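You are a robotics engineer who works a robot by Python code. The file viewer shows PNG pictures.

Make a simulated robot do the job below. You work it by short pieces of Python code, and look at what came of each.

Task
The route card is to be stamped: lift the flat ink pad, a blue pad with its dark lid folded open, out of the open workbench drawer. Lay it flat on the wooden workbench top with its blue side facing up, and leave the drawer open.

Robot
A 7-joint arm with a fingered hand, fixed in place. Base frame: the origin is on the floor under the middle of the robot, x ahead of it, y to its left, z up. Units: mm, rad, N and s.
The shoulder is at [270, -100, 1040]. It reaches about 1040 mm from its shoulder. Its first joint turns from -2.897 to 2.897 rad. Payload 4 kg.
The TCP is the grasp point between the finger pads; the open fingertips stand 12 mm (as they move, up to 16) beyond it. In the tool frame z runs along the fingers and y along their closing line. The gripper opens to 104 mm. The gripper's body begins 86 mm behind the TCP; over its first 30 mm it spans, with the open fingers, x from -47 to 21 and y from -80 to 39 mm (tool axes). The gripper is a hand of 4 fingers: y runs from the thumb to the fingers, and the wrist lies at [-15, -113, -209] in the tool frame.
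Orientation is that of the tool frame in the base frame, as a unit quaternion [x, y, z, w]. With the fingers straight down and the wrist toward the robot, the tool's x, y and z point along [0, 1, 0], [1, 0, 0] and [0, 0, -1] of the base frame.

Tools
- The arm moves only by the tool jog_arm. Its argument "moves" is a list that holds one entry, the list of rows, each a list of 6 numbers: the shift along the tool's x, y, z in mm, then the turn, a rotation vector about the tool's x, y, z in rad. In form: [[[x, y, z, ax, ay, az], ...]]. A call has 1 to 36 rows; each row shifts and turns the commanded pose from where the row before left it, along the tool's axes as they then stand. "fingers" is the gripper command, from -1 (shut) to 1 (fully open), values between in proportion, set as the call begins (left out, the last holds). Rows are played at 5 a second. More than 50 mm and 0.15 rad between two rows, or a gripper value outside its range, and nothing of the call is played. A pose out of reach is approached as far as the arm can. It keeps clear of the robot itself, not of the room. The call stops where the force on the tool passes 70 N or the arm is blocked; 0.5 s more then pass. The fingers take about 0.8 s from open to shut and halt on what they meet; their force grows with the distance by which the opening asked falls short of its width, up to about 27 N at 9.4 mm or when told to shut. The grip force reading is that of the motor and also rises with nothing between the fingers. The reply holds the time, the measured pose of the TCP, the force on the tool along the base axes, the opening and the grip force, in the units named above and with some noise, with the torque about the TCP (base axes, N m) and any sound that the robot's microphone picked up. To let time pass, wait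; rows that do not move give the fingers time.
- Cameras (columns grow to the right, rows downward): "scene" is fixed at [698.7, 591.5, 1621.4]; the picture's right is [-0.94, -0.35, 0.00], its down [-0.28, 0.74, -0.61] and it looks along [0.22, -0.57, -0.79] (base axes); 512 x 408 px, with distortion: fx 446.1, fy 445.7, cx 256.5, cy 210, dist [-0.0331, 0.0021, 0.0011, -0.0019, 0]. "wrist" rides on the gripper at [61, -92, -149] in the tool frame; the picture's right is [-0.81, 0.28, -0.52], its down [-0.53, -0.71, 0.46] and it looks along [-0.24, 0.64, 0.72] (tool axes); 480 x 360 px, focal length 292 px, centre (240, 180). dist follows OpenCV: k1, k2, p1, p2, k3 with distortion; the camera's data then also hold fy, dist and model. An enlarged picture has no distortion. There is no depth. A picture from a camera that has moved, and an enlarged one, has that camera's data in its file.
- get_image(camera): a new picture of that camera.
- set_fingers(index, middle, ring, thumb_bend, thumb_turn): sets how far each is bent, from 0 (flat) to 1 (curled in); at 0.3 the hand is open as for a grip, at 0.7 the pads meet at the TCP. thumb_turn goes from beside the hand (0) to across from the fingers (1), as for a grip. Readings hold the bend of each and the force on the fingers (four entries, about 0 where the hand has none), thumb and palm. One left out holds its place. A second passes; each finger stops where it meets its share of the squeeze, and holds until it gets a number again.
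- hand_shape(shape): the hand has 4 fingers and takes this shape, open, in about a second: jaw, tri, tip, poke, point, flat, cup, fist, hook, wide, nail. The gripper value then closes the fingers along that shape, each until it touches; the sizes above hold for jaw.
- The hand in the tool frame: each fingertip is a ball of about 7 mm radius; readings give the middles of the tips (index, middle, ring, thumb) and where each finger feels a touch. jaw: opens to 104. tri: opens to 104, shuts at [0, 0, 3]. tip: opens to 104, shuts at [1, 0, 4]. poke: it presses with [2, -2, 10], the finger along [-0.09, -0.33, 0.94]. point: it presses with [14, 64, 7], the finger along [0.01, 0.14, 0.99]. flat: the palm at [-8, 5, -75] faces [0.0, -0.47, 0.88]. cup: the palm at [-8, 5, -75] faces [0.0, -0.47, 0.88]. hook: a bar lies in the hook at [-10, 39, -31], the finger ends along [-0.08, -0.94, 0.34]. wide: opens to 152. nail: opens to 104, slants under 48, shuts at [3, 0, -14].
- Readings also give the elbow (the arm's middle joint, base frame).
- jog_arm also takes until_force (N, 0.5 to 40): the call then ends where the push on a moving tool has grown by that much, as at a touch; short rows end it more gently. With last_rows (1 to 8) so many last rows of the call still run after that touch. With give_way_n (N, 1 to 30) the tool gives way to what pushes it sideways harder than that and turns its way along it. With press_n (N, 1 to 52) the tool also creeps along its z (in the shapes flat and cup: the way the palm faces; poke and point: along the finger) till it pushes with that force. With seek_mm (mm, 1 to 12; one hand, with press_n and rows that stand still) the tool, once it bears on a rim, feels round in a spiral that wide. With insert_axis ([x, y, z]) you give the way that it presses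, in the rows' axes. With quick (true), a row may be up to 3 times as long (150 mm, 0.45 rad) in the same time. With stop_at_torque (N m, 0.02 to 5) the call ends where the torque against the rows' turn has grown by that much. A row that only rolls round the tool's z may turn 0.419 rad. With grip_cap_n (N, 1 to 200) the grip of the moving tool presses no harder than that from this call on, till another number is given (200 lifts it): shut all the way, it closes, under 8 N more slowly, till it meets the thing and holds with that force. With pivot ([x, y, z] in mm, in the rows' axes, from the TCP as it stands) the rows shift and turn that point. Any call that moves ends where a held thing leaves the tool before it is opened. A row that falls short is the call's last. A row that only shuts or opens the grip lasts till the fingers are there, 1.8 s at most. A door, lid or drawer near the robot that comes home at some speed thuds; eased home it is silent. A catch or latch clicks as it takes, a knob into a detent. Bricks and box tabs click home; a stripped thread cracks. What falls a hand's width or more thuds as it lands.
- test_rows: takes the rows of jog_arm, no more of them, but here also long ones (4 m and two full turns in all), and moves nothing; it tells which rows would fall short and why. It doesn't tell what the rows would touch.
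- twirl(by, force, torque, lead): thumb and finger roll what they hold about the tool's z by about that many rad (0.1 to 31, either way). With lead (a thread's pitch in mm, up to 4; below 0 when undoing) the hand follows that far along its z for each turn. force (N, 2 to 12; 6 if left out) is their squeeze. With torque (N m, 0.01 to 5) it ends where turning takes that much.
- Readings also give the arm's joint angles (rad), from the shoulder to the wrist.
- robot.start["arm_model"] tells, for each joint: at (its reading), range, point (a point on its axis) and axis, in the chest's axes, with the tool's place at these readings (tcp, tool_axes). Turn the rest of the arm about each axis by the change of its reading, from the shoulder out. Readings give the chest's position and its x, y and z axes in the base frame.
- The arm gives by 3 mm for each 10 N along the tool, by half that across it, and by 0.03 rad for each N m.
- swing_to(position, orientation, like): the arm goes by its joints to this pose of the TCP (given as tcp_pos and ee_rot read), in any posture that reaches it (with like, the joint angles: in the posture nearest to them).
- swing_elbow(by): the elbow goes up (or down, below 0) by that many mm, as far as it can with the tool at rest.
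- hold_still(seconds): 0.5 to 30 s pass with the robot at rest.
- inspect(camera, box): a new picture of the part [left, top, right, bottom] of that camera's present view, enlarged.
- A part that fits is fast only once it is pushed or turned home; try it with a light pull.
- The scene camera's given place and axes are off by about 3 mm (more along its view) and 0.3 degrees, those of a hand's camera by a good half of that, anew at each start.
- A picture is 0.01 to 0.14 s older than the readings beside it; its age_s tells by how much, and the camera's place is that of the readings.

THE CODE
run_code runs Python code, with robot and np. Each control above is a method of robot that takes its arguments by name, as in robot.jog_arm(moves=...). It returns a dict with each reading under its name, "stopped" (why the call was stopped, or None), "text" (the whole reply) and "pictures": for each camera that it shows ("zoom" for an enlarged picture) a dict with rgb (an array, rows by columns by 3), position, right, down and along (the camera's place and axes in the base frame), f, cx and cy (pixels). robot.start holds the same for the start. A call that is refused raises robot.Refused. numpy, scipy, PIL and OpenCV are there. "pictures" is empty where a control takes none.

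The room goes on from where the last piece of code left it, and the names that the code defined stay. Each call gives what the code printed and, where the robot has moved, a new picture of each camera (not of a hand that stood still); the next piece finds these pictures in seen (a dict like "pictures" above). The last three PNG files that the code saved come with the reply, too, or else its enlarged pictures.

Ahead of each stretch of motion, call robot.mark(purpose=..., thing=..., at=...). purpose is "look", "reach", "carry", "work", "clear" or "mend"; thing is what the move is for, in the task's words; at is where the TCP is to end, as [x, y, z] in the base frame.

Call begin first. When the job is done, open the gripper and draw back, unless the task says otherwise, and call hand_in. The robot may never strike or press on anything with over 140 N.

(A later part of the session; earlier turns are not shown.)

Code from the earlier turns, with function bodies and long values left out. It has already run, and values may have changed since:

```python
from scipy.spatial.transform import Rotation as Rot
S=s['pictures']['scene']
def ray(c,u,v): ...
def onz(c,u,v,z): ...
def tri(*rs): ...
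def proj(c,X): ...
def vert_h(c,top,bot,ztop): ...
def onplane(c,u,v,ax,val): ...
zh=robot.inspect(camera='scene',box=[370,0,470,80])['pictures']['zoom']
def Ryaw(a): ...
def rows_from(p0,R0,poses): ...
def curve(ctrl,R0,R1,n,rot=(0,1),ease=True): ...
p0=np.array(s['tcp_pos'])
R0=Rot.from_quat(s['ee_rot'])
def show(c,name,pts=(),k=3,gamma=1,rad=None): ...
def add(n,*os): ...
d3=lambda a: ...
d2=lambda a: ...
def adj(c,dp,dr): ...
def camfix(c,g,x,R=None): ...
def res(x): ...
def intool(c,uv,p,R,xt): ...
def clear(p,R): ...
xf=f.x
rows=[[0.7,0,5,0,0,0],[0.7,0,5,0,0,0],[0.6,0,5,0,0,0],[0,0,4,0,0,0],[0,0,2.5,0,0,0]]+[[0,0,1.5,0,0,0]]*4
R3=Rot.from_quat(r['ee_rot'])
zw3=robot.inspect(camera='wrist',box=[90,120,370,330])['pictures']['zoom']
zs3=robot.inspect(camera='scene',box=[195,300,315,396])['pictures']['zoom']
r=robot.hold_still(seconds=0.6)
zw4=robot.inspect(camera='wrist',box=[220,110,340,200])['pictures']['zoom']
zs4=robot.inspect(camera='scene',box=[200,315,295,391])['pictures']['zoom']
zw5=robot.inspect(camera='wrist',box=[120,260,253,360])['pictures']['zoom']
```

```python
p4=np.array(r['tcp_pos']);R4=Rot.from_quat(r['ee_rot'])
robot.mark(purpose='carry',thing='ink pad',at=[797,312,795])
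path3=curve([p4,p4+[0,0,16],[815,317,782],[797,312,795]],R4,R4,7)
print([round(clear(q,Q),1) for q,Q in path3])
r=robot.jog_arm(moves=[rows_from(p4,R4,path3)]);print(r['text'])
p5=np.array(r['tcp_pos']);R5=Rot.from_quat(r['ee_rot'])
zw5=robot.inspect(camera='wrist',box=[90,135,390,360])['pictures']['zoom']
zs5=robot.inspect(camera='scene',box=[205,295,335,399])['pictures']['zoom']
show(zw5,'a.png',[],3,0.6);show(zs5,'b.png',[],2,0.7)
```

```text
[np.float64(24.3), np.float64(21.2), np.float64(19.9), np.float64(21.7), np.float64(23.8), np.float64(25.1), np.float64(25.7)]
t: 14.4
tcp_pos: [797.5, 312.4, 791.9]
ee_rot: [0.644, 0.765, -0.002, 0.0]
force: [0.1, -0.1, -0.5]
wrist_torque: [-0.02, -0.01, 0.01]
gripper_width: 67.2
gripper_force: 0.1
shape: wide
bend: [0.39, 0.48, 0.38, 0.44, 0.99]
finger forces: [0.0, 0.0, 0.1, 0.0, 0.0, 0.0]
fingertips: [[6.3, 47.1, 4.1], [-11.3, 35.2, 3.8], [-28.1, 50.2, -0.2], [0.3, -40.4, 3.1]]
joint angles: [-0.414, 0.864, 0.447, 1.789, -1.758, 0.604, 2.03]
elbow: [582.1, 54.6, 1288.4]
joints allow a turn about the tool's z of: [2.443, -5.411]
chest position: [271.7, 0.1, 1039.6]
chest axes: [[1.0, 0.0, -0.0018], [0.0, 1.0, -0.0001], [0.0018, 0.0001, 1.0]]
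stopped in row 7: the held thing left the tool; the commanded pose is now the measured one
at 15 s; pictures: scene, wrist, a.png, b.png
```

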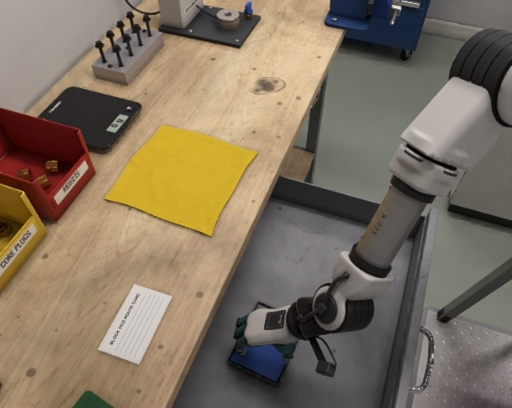

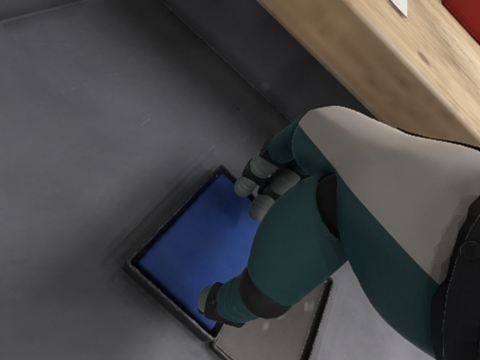

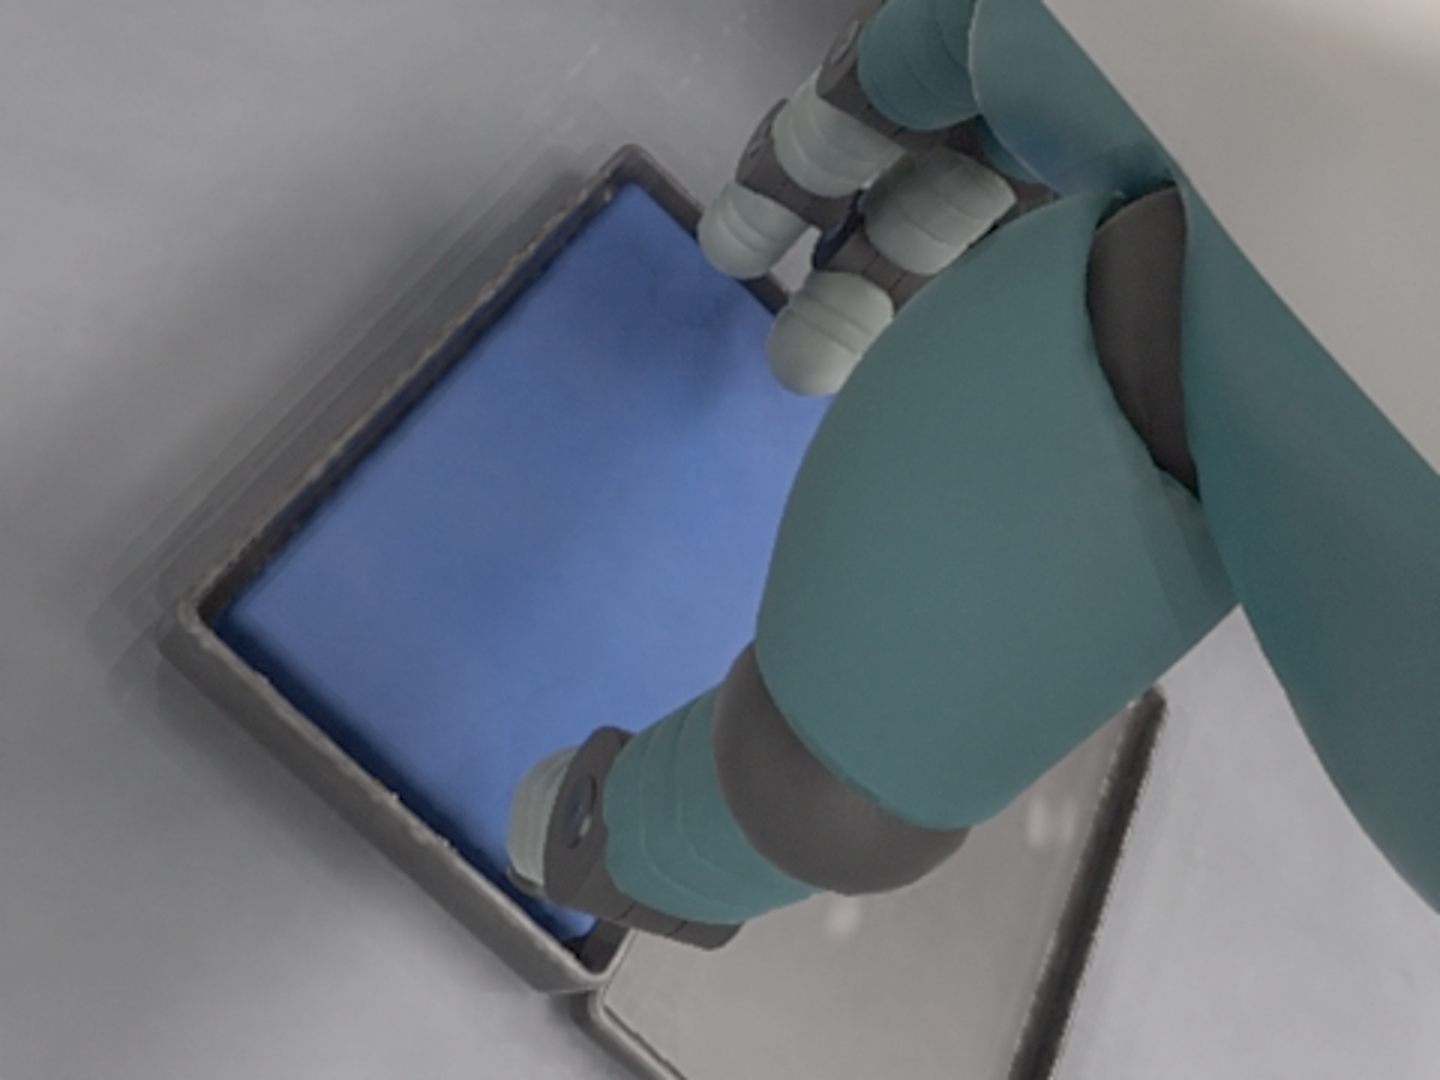

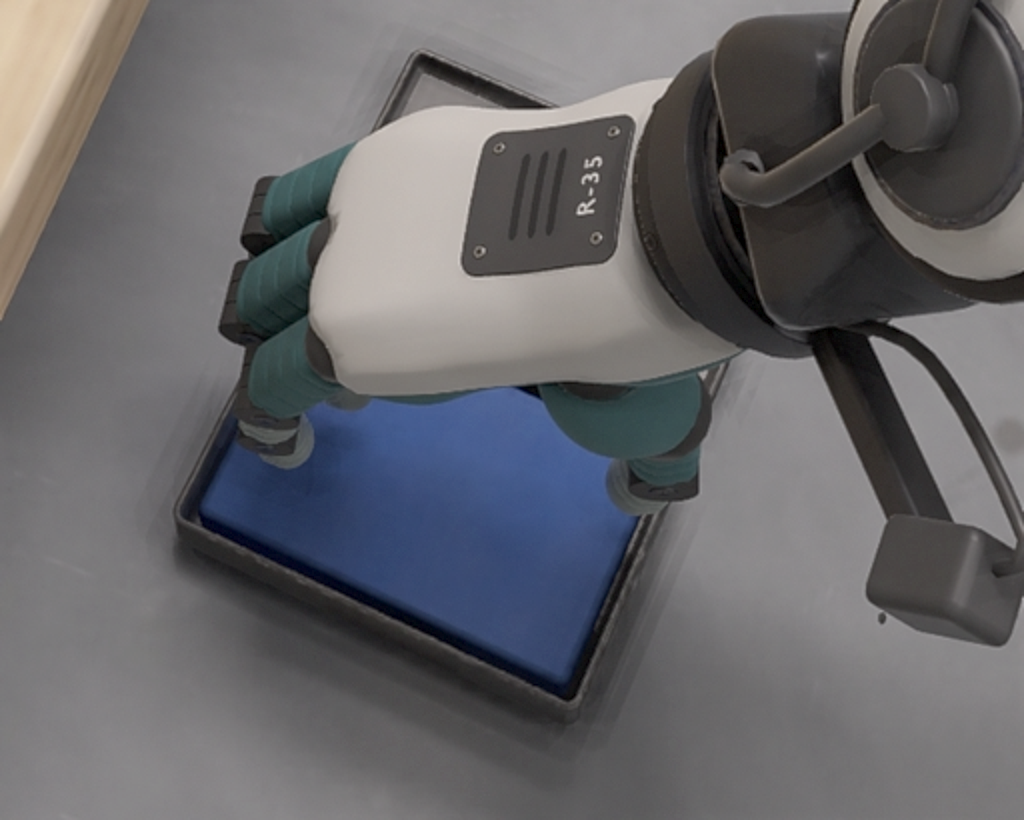

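```python
def T(p,R,X): return R.inv().apply(X-p)
cw=camfix(zw4,'w',xf,R4);cs_=camfix(zs4,'s',xf)
cth=dict(cw);cth.update(f=1053.,cx=(240-119.83)*3.6,cy=(180-260)*3.6)
for n,a,b,c in [('idx PIP',(350,318),(238,412),cw),('idx DIP',(233,417),(200,437),cw),('thumb IP',(585,555),(838,517),cth)]:
    X,e=tri(ray(c,*d2(a)),ray(cs_,*d2(b)));print(n,T(p4,R4,X),e,intool(c,d2(a),p4,R4,14 if n[0]=='i' else 9),intool(cs_,d2(b),p4,R4,14 if n[0]=='i' else 9))
zhf=camfix(zh,'s',xf)
print('jaw open',[intool(zhf,d2(a),p0,R0,xt) for a,xt in [((242,437),16),((173,530),14),((135,572),6),((168,345),-3),((127,468),-3),((718,595),9),((718,668),0)]])
c5=camfix(zw5,'w',xf,R5);s5=camfix(zs5,'s',xf)
print('now',[intool(c5,d3(a),p5,R5,xt) for a,xt in [((843,50),16),((755,152),14),((742,232),6),((580,810),9)]])
N={}
for n,a,b in [('baseL',(632,141),(170,517)),('baseR',(178,612),(577,711)),('midR',(598,986),None),('lidFL',(1168,690),(416,46))]:
    z_=754.3 if n[0]=='l' else 761.3
    N[n]=onz(c5,*d3(a),z_)
    print(n,N[n],None if b is None else (onz(s5,*d2(b),z_),tri(ray(c5,*d3(a)),ray(s5,*d2(b)))))
d=N['baseL']-N['baseR'];print(np.degrees(np.arctan2(d[1],d[0])),np.linalg.norm(d))
d=N['baseR']-N['midR'];print(np.degrees(np.arctan2(d[1],d[0])),np.linalg.norm(d))
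zw6=robot.inspect(camera='wrist',box=[185,310,252,360])['pictures']['zoom'];show(zw6,'a.png',[],2,0.6)
zw7=robot.inspect(camera='wrist',box=[115,235,195,295])['pictures']['zoom'];show(zw7,'b.png',[],2,0.6)
```

```text
idx PIP [ 17.9  44.  -36.2] [0.9 0.9] [ 14.   57.8 -24.3] [ 14.   45.3 -27.4]
idx DIP [ 15.3  53.2 -11.7] [0.8 0.8] [14.  59.5 -5.4] [ 14.   53.5 -10.2]
thumb IP [ 12.7 -61.5 -25.6] [1.2 1.2] [  9.  -58.6 -13.8] [  9.  -61.8 -18.2]
jaw open [array([ 16. ,  43.6, -36.7]), array([ 14. ,  52.3, -12.8]), array([ 6. , 58.1,  3.2]), array([ -3. ,  63.2, -41.8]), array([ -3. ,  65.3, -13.9]), array([  9. , -53.5, -19.1]), array([  0. , -59.2,   2. ])]
now [array([ 16. ,  52.7, -31.9]), array([14. , 52.1, -7.2]), array([ 6. , 51.3,  8.3]), array([  9. , -44.6, -14.1])]
baseL [867.  347.7 761.3] (array([865.7, 346.4, 761.3]), (array([865.1, 347.5, 763.5]), array([0.5, 0.5])))
baseR [758.4 355.7 761.3] (array([756.5, 354.6, 761.3]), (array([756.3, 356. , 767.1]), array([0.3, 0.3])))
midR [753.3 285.4 761.3] None
lidFL [856.8 205.5 754.3] (array([854.8, 203.2, 754.3]), (array([855.1, 205.4, 756. ]), array([1.5, 1.5])))
-4.1712702693766195 108.81411532370932
85.85150123682486 70.41352068592064
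at 17 s; pictures: a.png, b.png
```

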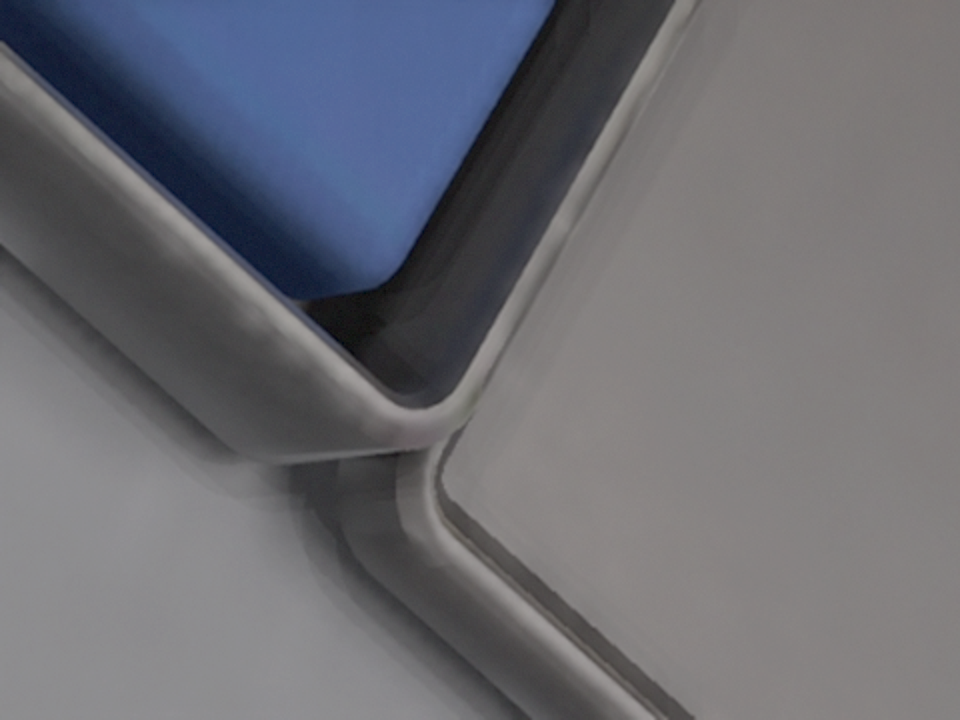

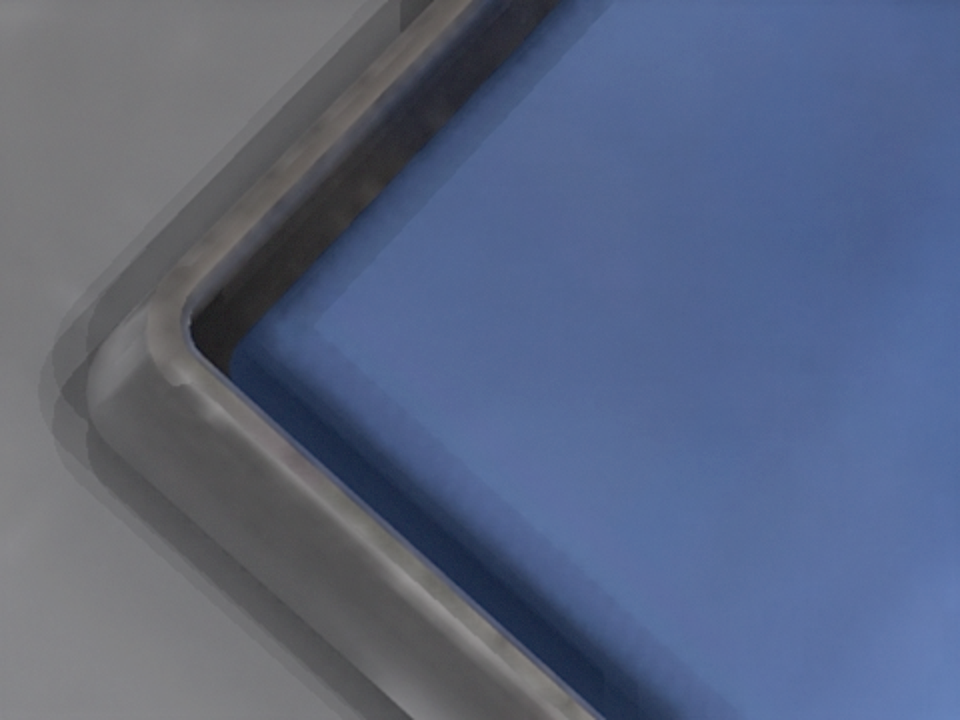

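```python
w3=camfix(zw3,'w',xf,R3);s3=camfix(zs3,'s',xf)
print('before',[tri(ray(w3,*d2(a)),ray(s3,*d2(b))) for a,b in [((451,83),(177,578)),((180,603),(651,682))]])
w4=camfix(zw4,'w',xf,R4);w4.update(f=zw3['f'],cx=zw3['cx'],cy=zw3['cy'])
print('gripped',[tri(ray(w4,*d2(a)),ray(s3,*d2(b))) for a,b in [((434,107),(188,578)),((162,632),(662,683))]])
print('scene only',[onz(s3,*d2(b),761.3) for b in [(177,578),(651,682),(188,578),(662,683)]])
print('scene only later',[onz(cs_,*d2(b),761.3) for b in [(181,579),(781,703)]], onz(cth,*d2((122,305)),761.3))
print('wrist only',[onz(w3,*d2(a),761.3) for a in [(451,83),(180,603)]],[onz(w4,*d2(a),761.3) for a in [(434,107),(162,632)]])
c6=camfix(zw6,'w',xf,R5)
print('base wall',vert_h(c6,d2((385,440)),d2((255,462)),761.3))
print('lid wall',vert_h(c6,d2((408,535)),d2((345,548)),754.3))
print([onz(c6,*d2(a),z_) for a,z_ in [((480,400),761.3),((690,25),761.3),((430,445),754.3),((440,480),754.3),((500,560),754.3),((520,555),749.3),((520,555),753)]])
zl=robot.inspect(camera='scene',box=[245,297,290,333])['pictures']['zoom'];show(zl,'a.png',[],2,0.6)
zl2=robot.inspect(camera='wrist',box=[290,270,357,320])['pictures']['zoom'];show(zl2,'b.png',[],2,0.6)
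```

```text
before [(array([879.3, 367.3, 762.1]), array([1.1, 1.1])), (array([771.4, 351.4, 765.5]), array([0.5, 0.5]))]
gripped [(array([876.2, 367.5, 765.1]), array([1.3, 1.3])), (array([768.8, 352.2, 771.8]), array([0.2, 0.2]))]
scene only [array([879.8, 366. , 761.3]), array([772.1, 349.8, 761.3]), array([877.5, 365.2, 761.3]), array([769.7, 349.1, 761.3])]
scene only later [array([877.3, 366.9, 761.3]), array([769.9, 349.3, 761.3])] [771.9 351.8 761.3]
wrist only [array([879.4, 368.3, 761.3]), array([772.2, 351.2, 761.3])] [array([879.2, 368.6, 761.3]), array([771.4, 351. , 761.3])]
base wall (array([752.4, 287. , 761.3]), np.float64(12.836378366905024), array([0.1, 0.1]))
lid wall (array([751.9, 281.3, 754.3]), np.float64(6.190600316760083), array([0.1, 0.1]))
[array([755.9, 283.9, 761.3]), array([774.3, 282.5, 761.3]), array([755.4, 282.2, 754.3]), array([754.5, 281.1, 754.3]), array([753.3, 277. , 754.3]), array([755.4, 274. , 749.3]), array([754.4, 275.6, 753. ])]
at 17 s; pictures: a.png, b.png
```

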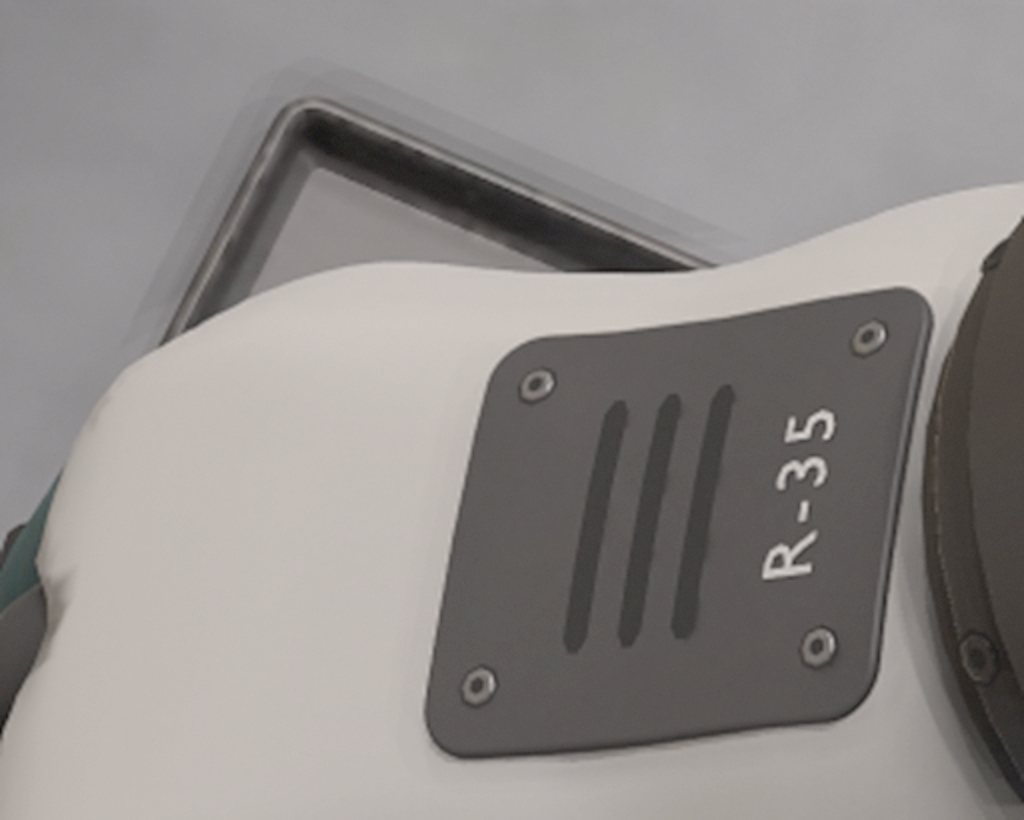

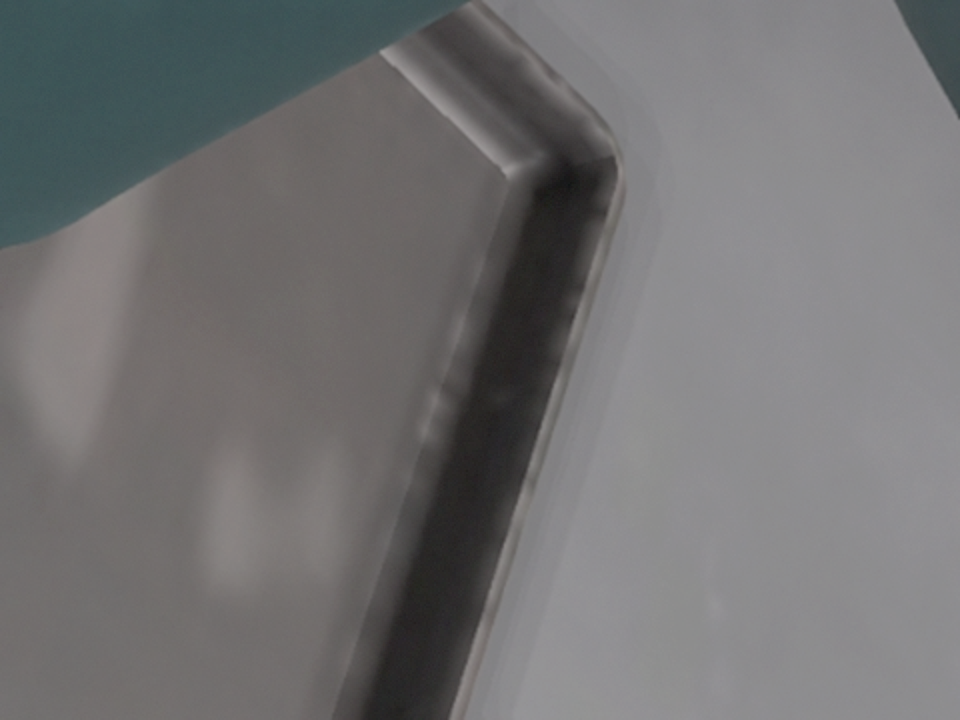

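```python
Sf=camfix(S,'s',xf)
print('cloth edge',[onz(Sf,u/3,v/3,902) for u,v in [(635,709),(480,650),(400,620),(315,597)]])
print('card',[onz(Sf,u/3,v/3,901) for u,v in [(404,853),(517,888)]])
yaw=np.radians(85.85);u=np.array([np.cos(yaw),np.sin(yaw),0])
Cb=(N['baseL']+N['midR'])/2+np.array([-0.7,-0.5,0]);print(Cb)
Rg2=Ryaw(yaw)
pre=np.array([Cb[0],Cb[1],779.])
path4=curve([p5,(p5+pre)/2+[0,0,5],pre],R5,Rg2,12)
rows4=rows_from(p5,R5,path4);print(np.linalg.norm(np.array(rows4)[:,3:],axis=1).max())
rest=[([Cb[0],Cb[1],760],Rg2),([800,310,850],Rg2),([800,300,950],Ryaw(1.1)),([1040,245,950],Ryaw(0)),([1040,245,915],Ryaw(0))]
print(robot.test_rows(moves=[rows_from(p5,R5,path4+rest)])['text'])
```

```text
cloth edge [array([961.4, 173.7, 902. ]), array([1078.2,  166.7,  902. ]), array([1141.7,  163.2,  902. ]), array([1207.4,  166.3,  902. ])]
card [array([1049. ,  317.4,  901. ]), array([974.6, 314. , 901. ])]
[809.4 316.1 761.3]
0.14744862424412158
every row is in reach
fingertips at the last pose, as now bent (base frame): [[1051.0, 251.0, 910.0], [1042.0, 234.0, 910.0], [1054.0, 218.0, 914.0], [1025.0, 245.0, 911.0]]
at 17 s; pictures: scene, wrist
```

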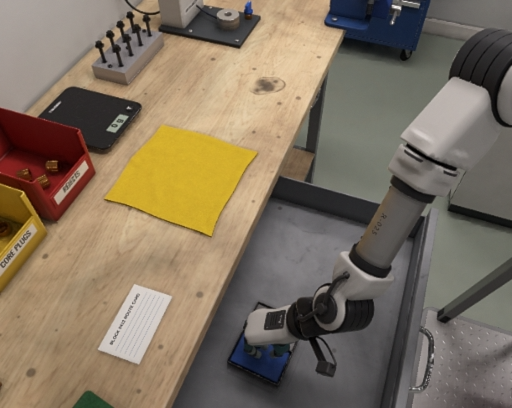

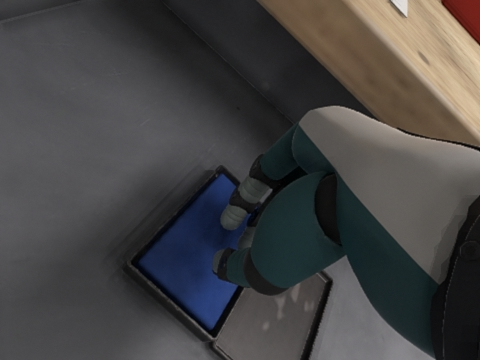

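```python
robot.mark(purpose='mend',thing='ink pad',at=[809,316,779])
r=robot.jog_arm(moves=[rows4],fingers=0.16);print(r['text'])
p6=np.array(r['tcp_pos']);R6=Rot.from_quat(r['ee_rot'])
w6=camfix(robot.get_image(camera='wrist')['pictures']['wrist'],'w',xf,R6)
zs6=camfix(robot.inspect(camera='scene',box=[205,295,335,399])['pictures']['zoom'],'s',xf)
N['midL']=N['baseL']+N['midR']-N['baseR']
show(w6,'a.png',list(N.values()),3,0.6);show(zs6,'b.png',list(N.values())+[p6+R6.apply(t) for t in r['fingertips']],2,0.7)
print({n:T(p6,R6,X) for n,X in N.items()})
```

```text
t: 19.5
tcp_pos: [808.2, 316.2, 778.0]
ee_rot: [0.038, 0.999, 0.001, 0.004]
force: [-0.2, -0.1, 0.4]
wrist_torque: [-0.01, -0.01, 0.02]
gripper_width: 87.1
gripper_force: 0.1
shape: wide
bend: [0.36, 0.36, 0.36, 0.37, 0.98]
finger forces: [0.0, 0.1, 0.1, 0.0, 0.1, 0.0]
fingertips: [[5.8, 51.0, 4.4], [-11.2, 50.4, 3.6], [-26.7, 52.4, -0.4], [0.5, -51.8, 2.6]]
joint angles: [-0.25, 0.962, 0.391, 1.574, -2.463, -0.384, 1.468]
elbow: [626.9, 3.9, 1251.4]
joints allow a turn about the tool's z of: [3.665, -4.189]
chest position: [271.8, -0.1, 1039.6]
chest axes: [[1.0, 0.0, -0.0019], [0.0, 1.0, 0.0], [0.0019, 0.0, 1.0]]
{'baseL': array([-56.1,  35.9,  17.2]), 'baseR': array([52.8, 35.5, 16.4]), 'midR': array([ 52.5, -34.9,  16.2]), 'lidFL': array([ -56.7, -106.7,   23.9]), 'midL': array([-56.3, -34.5,  17.1])}
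at 20 s; pictures: scene, wrist, a.png, b.png
```

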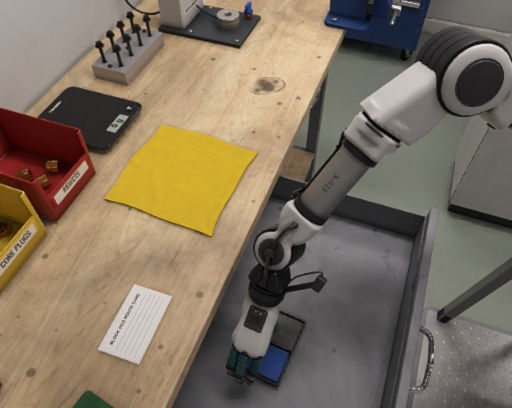

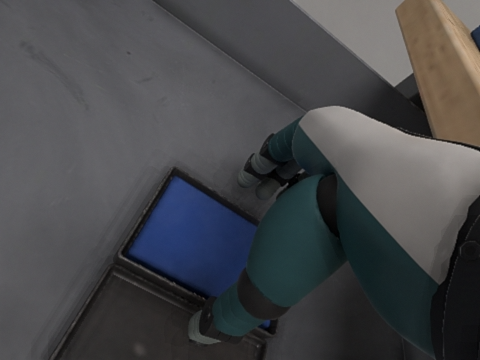

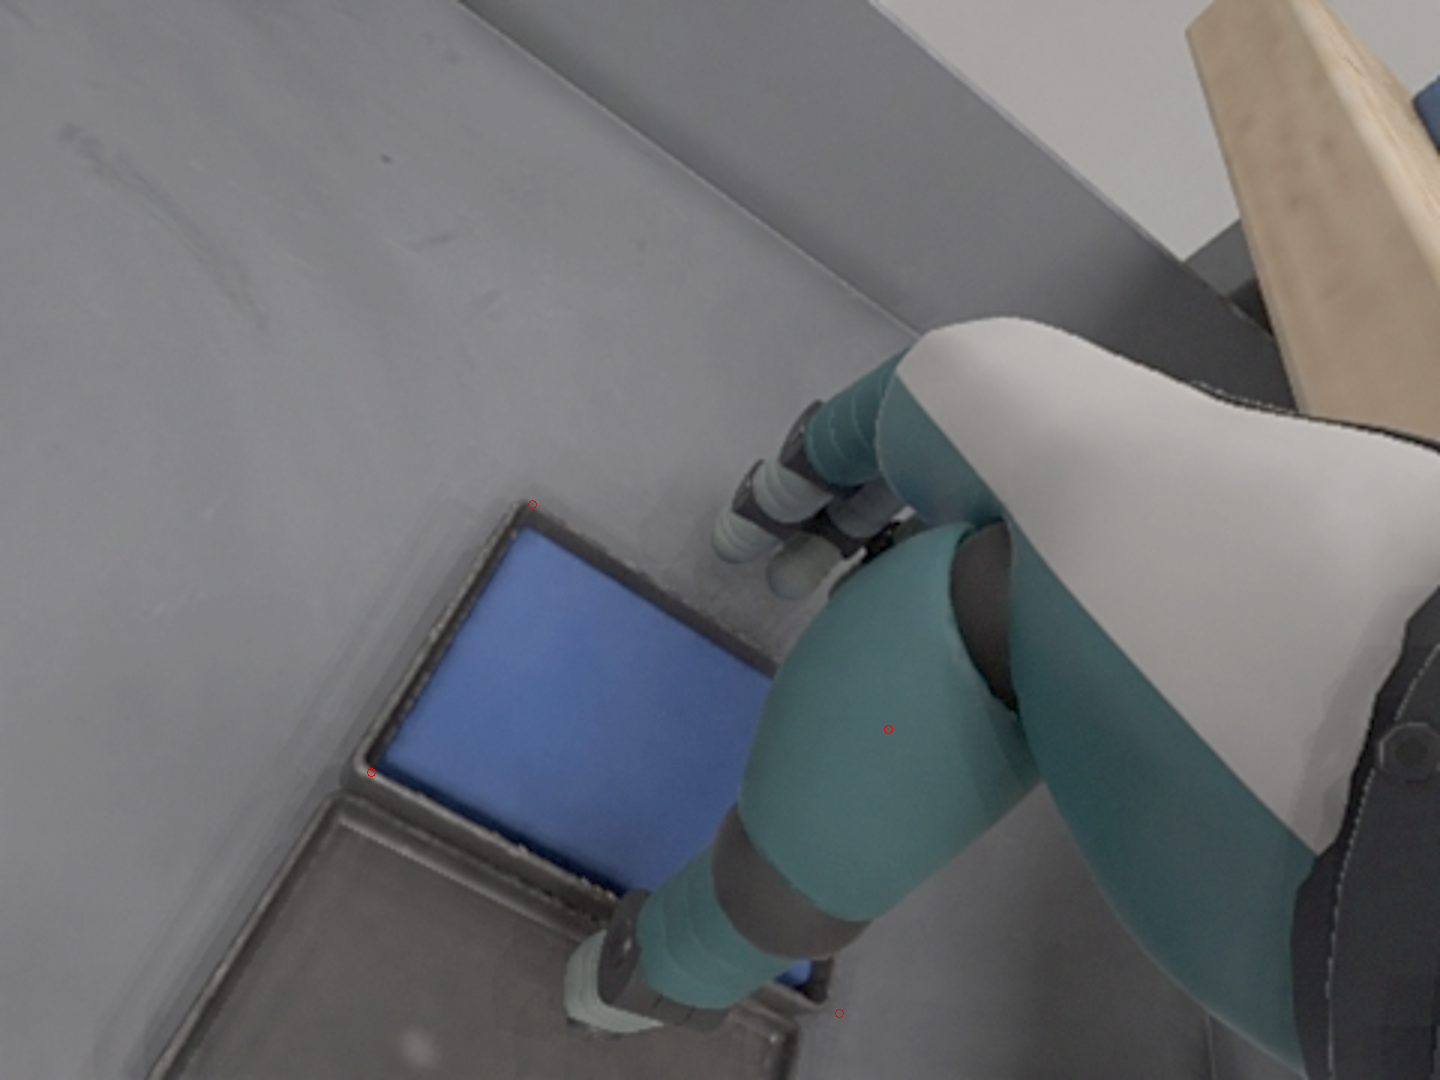

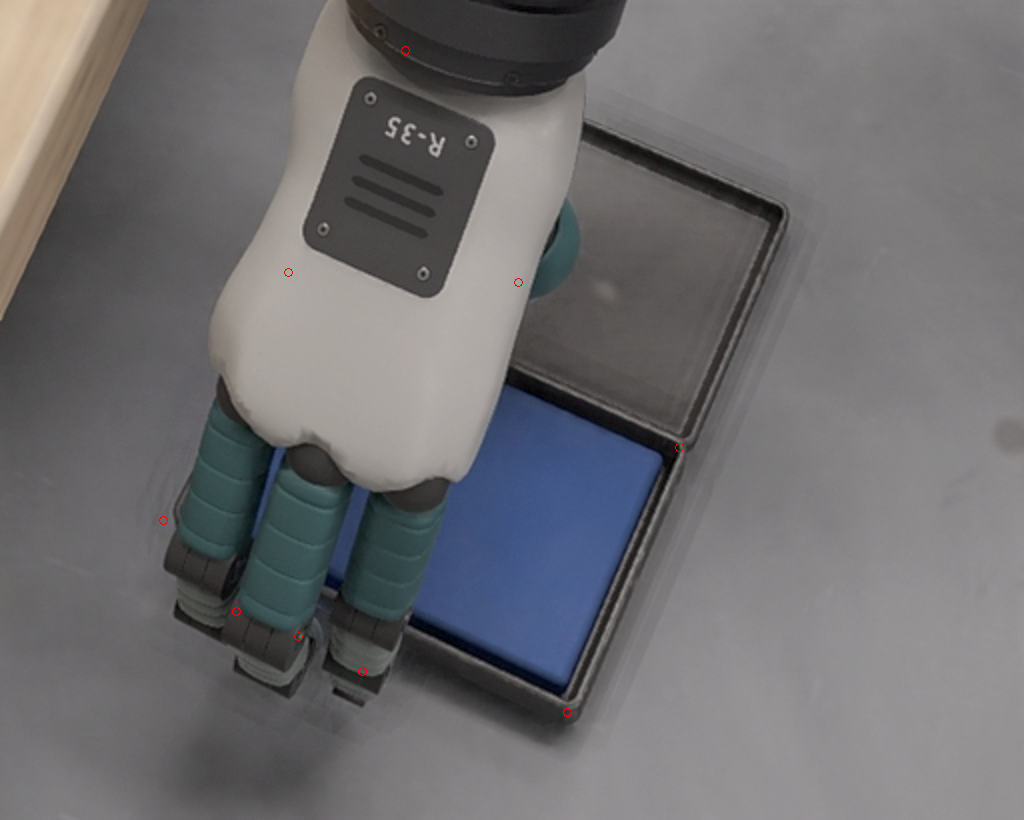

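```python
zq=robot.inspect(camera='wrist',box=[100,240,220,330])['pictures']['zoom'];show(zq,'c.png',[],2,0.55)
robot.mark(purpose='mend',thing='ink pad',at=[808,316,760])
rows=[[0,0,4,0,0,0],[0,0,4,0,0,0],[0,0,3,0,0,0],[0,0,2,0,0,0]]+[[0,0,1.5,0,0,0]]*6
r=robot.jog_arm(moves=[rows],until_force=2.5);print(r['text'])
p7=np.array(r['tcp_pos']);R7=Rot.from_quat(r['ee_rot'])
print([p7+R7.apply(t) for t in r['fingertips']])
z7=camfix(robot.inspect(camera='wrist',box=[90,140,310,350])['pictures']['zoom'],'w',xf,R7);show(z7,'a.png',[],3,0.55)
```

```text
t: 21.9
tcp_pos: [808.7, 315.4, 760.5]
ee_rot: [0.039, 0.999, 0.001, 0.002]
force: [-0.9, 0.1, 0.9]
wrist_torque: [-0.07, 0.03, -0.01]
gripper_width: 86.2
gripper_force: 0.1
shape: wide
bend: [0.36, 0.36, 0.36, 0.37, 0.98]
finger forces: [0.0, 0.0, 0.0, 0.0, 1.5, 0.0]
fingertips: [[5.8, 51.0, 4.4], [-11.2, 50.4, 3.6], [-26.7, 52.4, -0.4], [0.5, -51.8, 2.6]]
touch: [-, -, -, [0.4, -56.1, 10.5]]
joint angles: [-0.25, 0.995, 0.393, 1.566, -2.452, -0.367, 1.443]
elbow: [628.0, 6.7, 1241.1]
joints allow a turn about the tool's z of: [3.665, -5.061]
chest position: [271.8, -0.1, 1039.6]
chest axes: [[1.0, 0.0, -0.0019], [0.0, 1.0, 0.0001], [0.0019, -0.0001, 1.0]]
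stopped in row 9: the force on the tool changed by as much as was asked; the commanded pose now lies on the row's line, as far along as the tool got
[array([806.9, 366.7, 756.2]), array([823.8, 364.8, 757.1]), array([839.4, 365.6, 761.1]), array([804.2, 263.8, 757.8])]
at 22 s; pictures: scene, wrist, c.png, a.png
```

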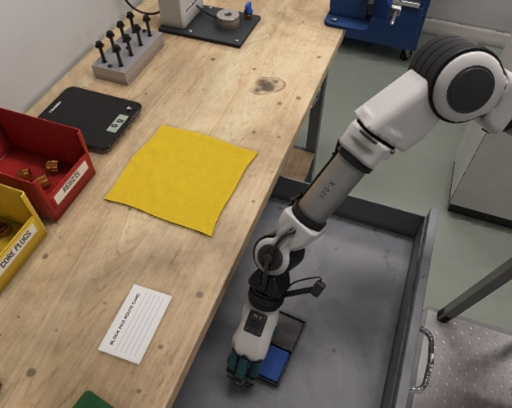

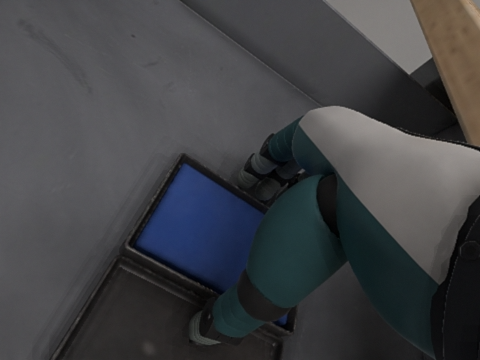

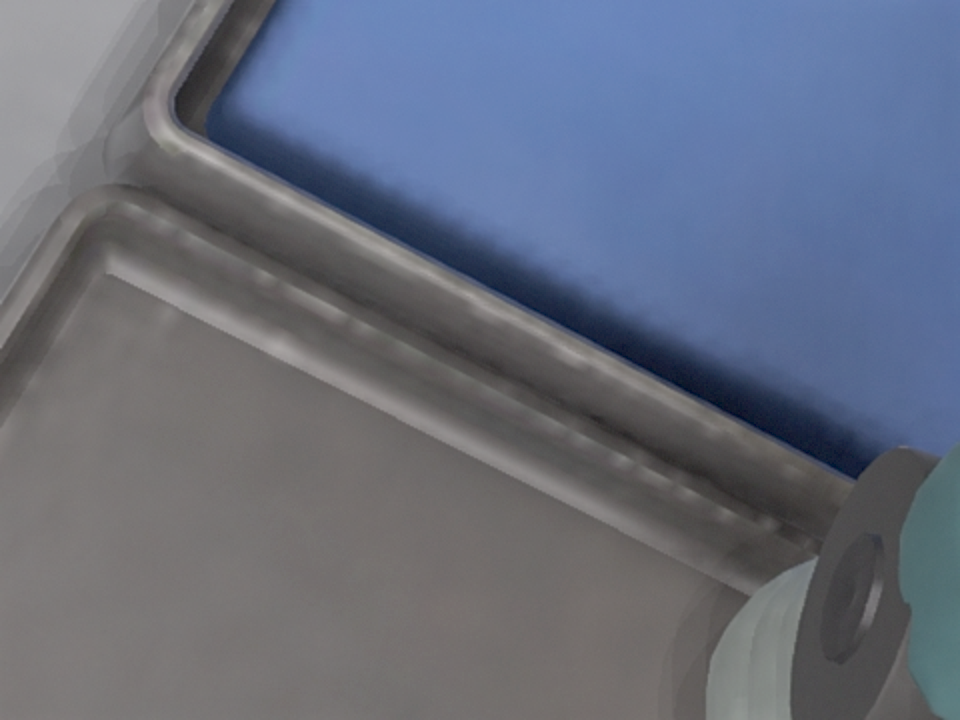

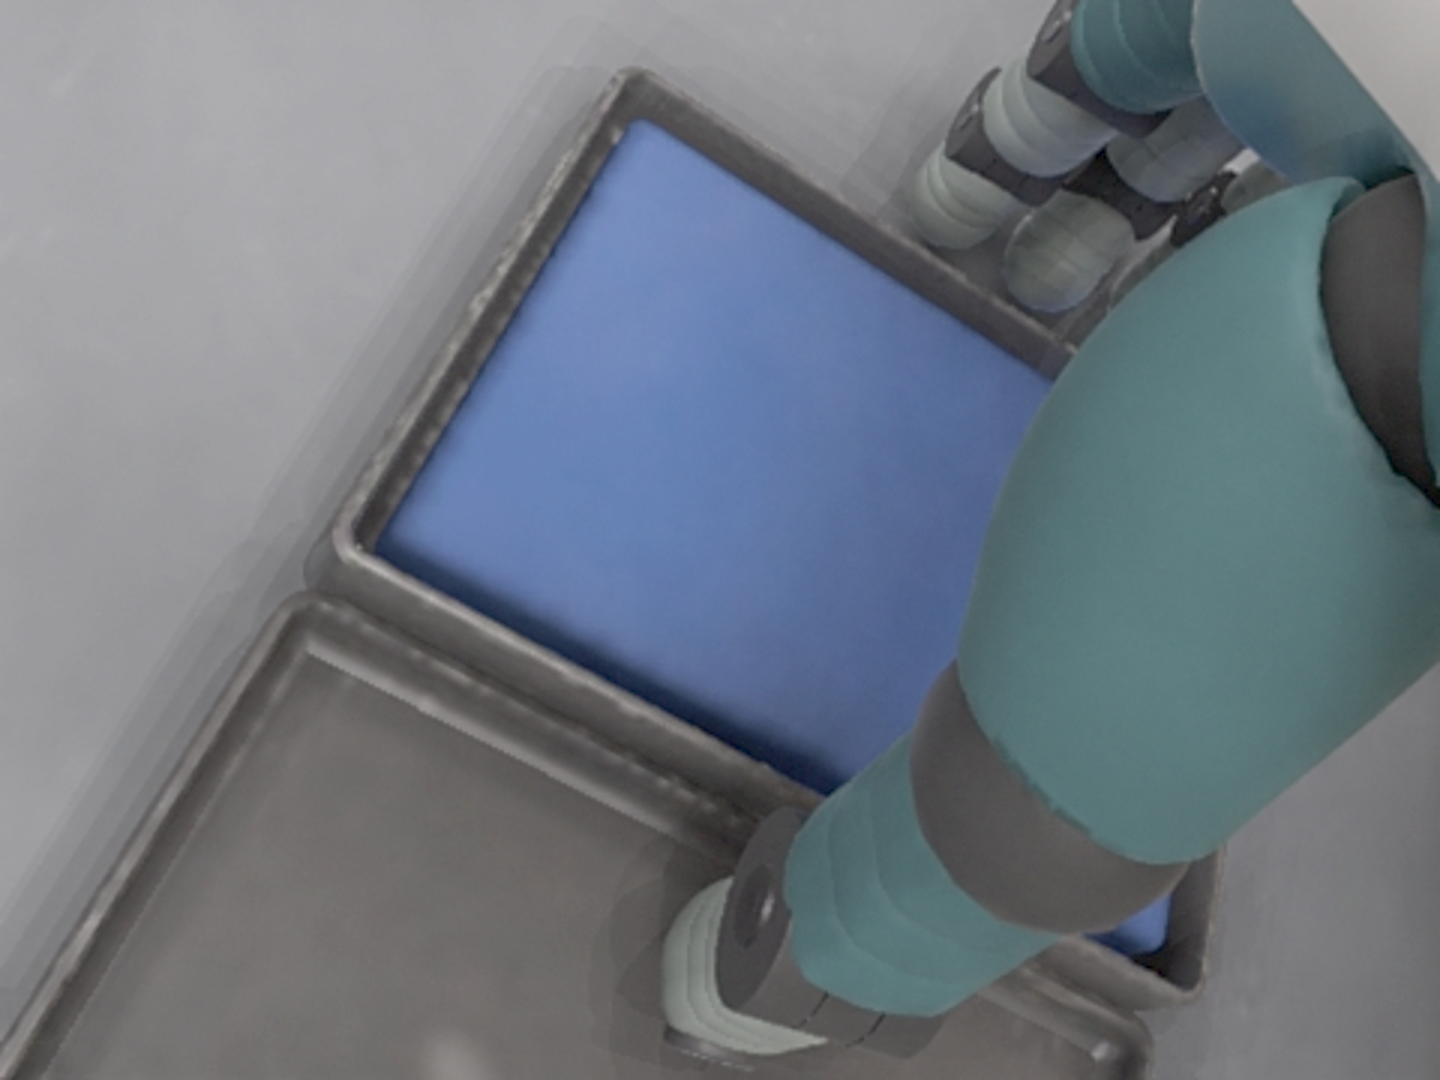

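```python
zqf=camfix(zq,'w',xf,R6)
F=747.4
for nm,uv,h in [('base rim in',(500,297),13.3),('base rim out',(500,323),12.8),('lid rim out',(500,378),6.5),('lid rim in',(500,404),6.3),('strip a',(500,448),2),('strip b',(500,478),2.5)]:
    print(nm,T(p6,R6,onz(zqf,*d2(uv),F+h)))
zr=camfix(robot.inspect(camera='wrist',box=[250,305,317,355])['pictures']['zoom'],'w',xf,R7);show(zr,'a.png',[],3,0.5)
zl=camfix(robot.inspect(camera='wrist',box=[105,230,172,280])['pictures']['zoom'],'w',xf,R7);show(zl,'b.png',[],3,0.5)
zt_=camfix(robot.inspect(camera='wrist',box=[170,285,250,355])['pictures']['zoom'],'w',xf,R7);show(zt_,'c.png',[],3,0.5)
```

```text
base rim in [ 28.5 -34.5  17. ]
base rim out [ 27.6 -35.9  17.5]
lid rim out [ 24.6 -37.3  23.8]
lid rim in [ 23.7 -38.8  24. ]
strip a [ 21.4 -40.3  28.3]
strip b [ 20.6 -42.3  27.8]
at 22 s; pictures: a.png, b.png, c.png
```

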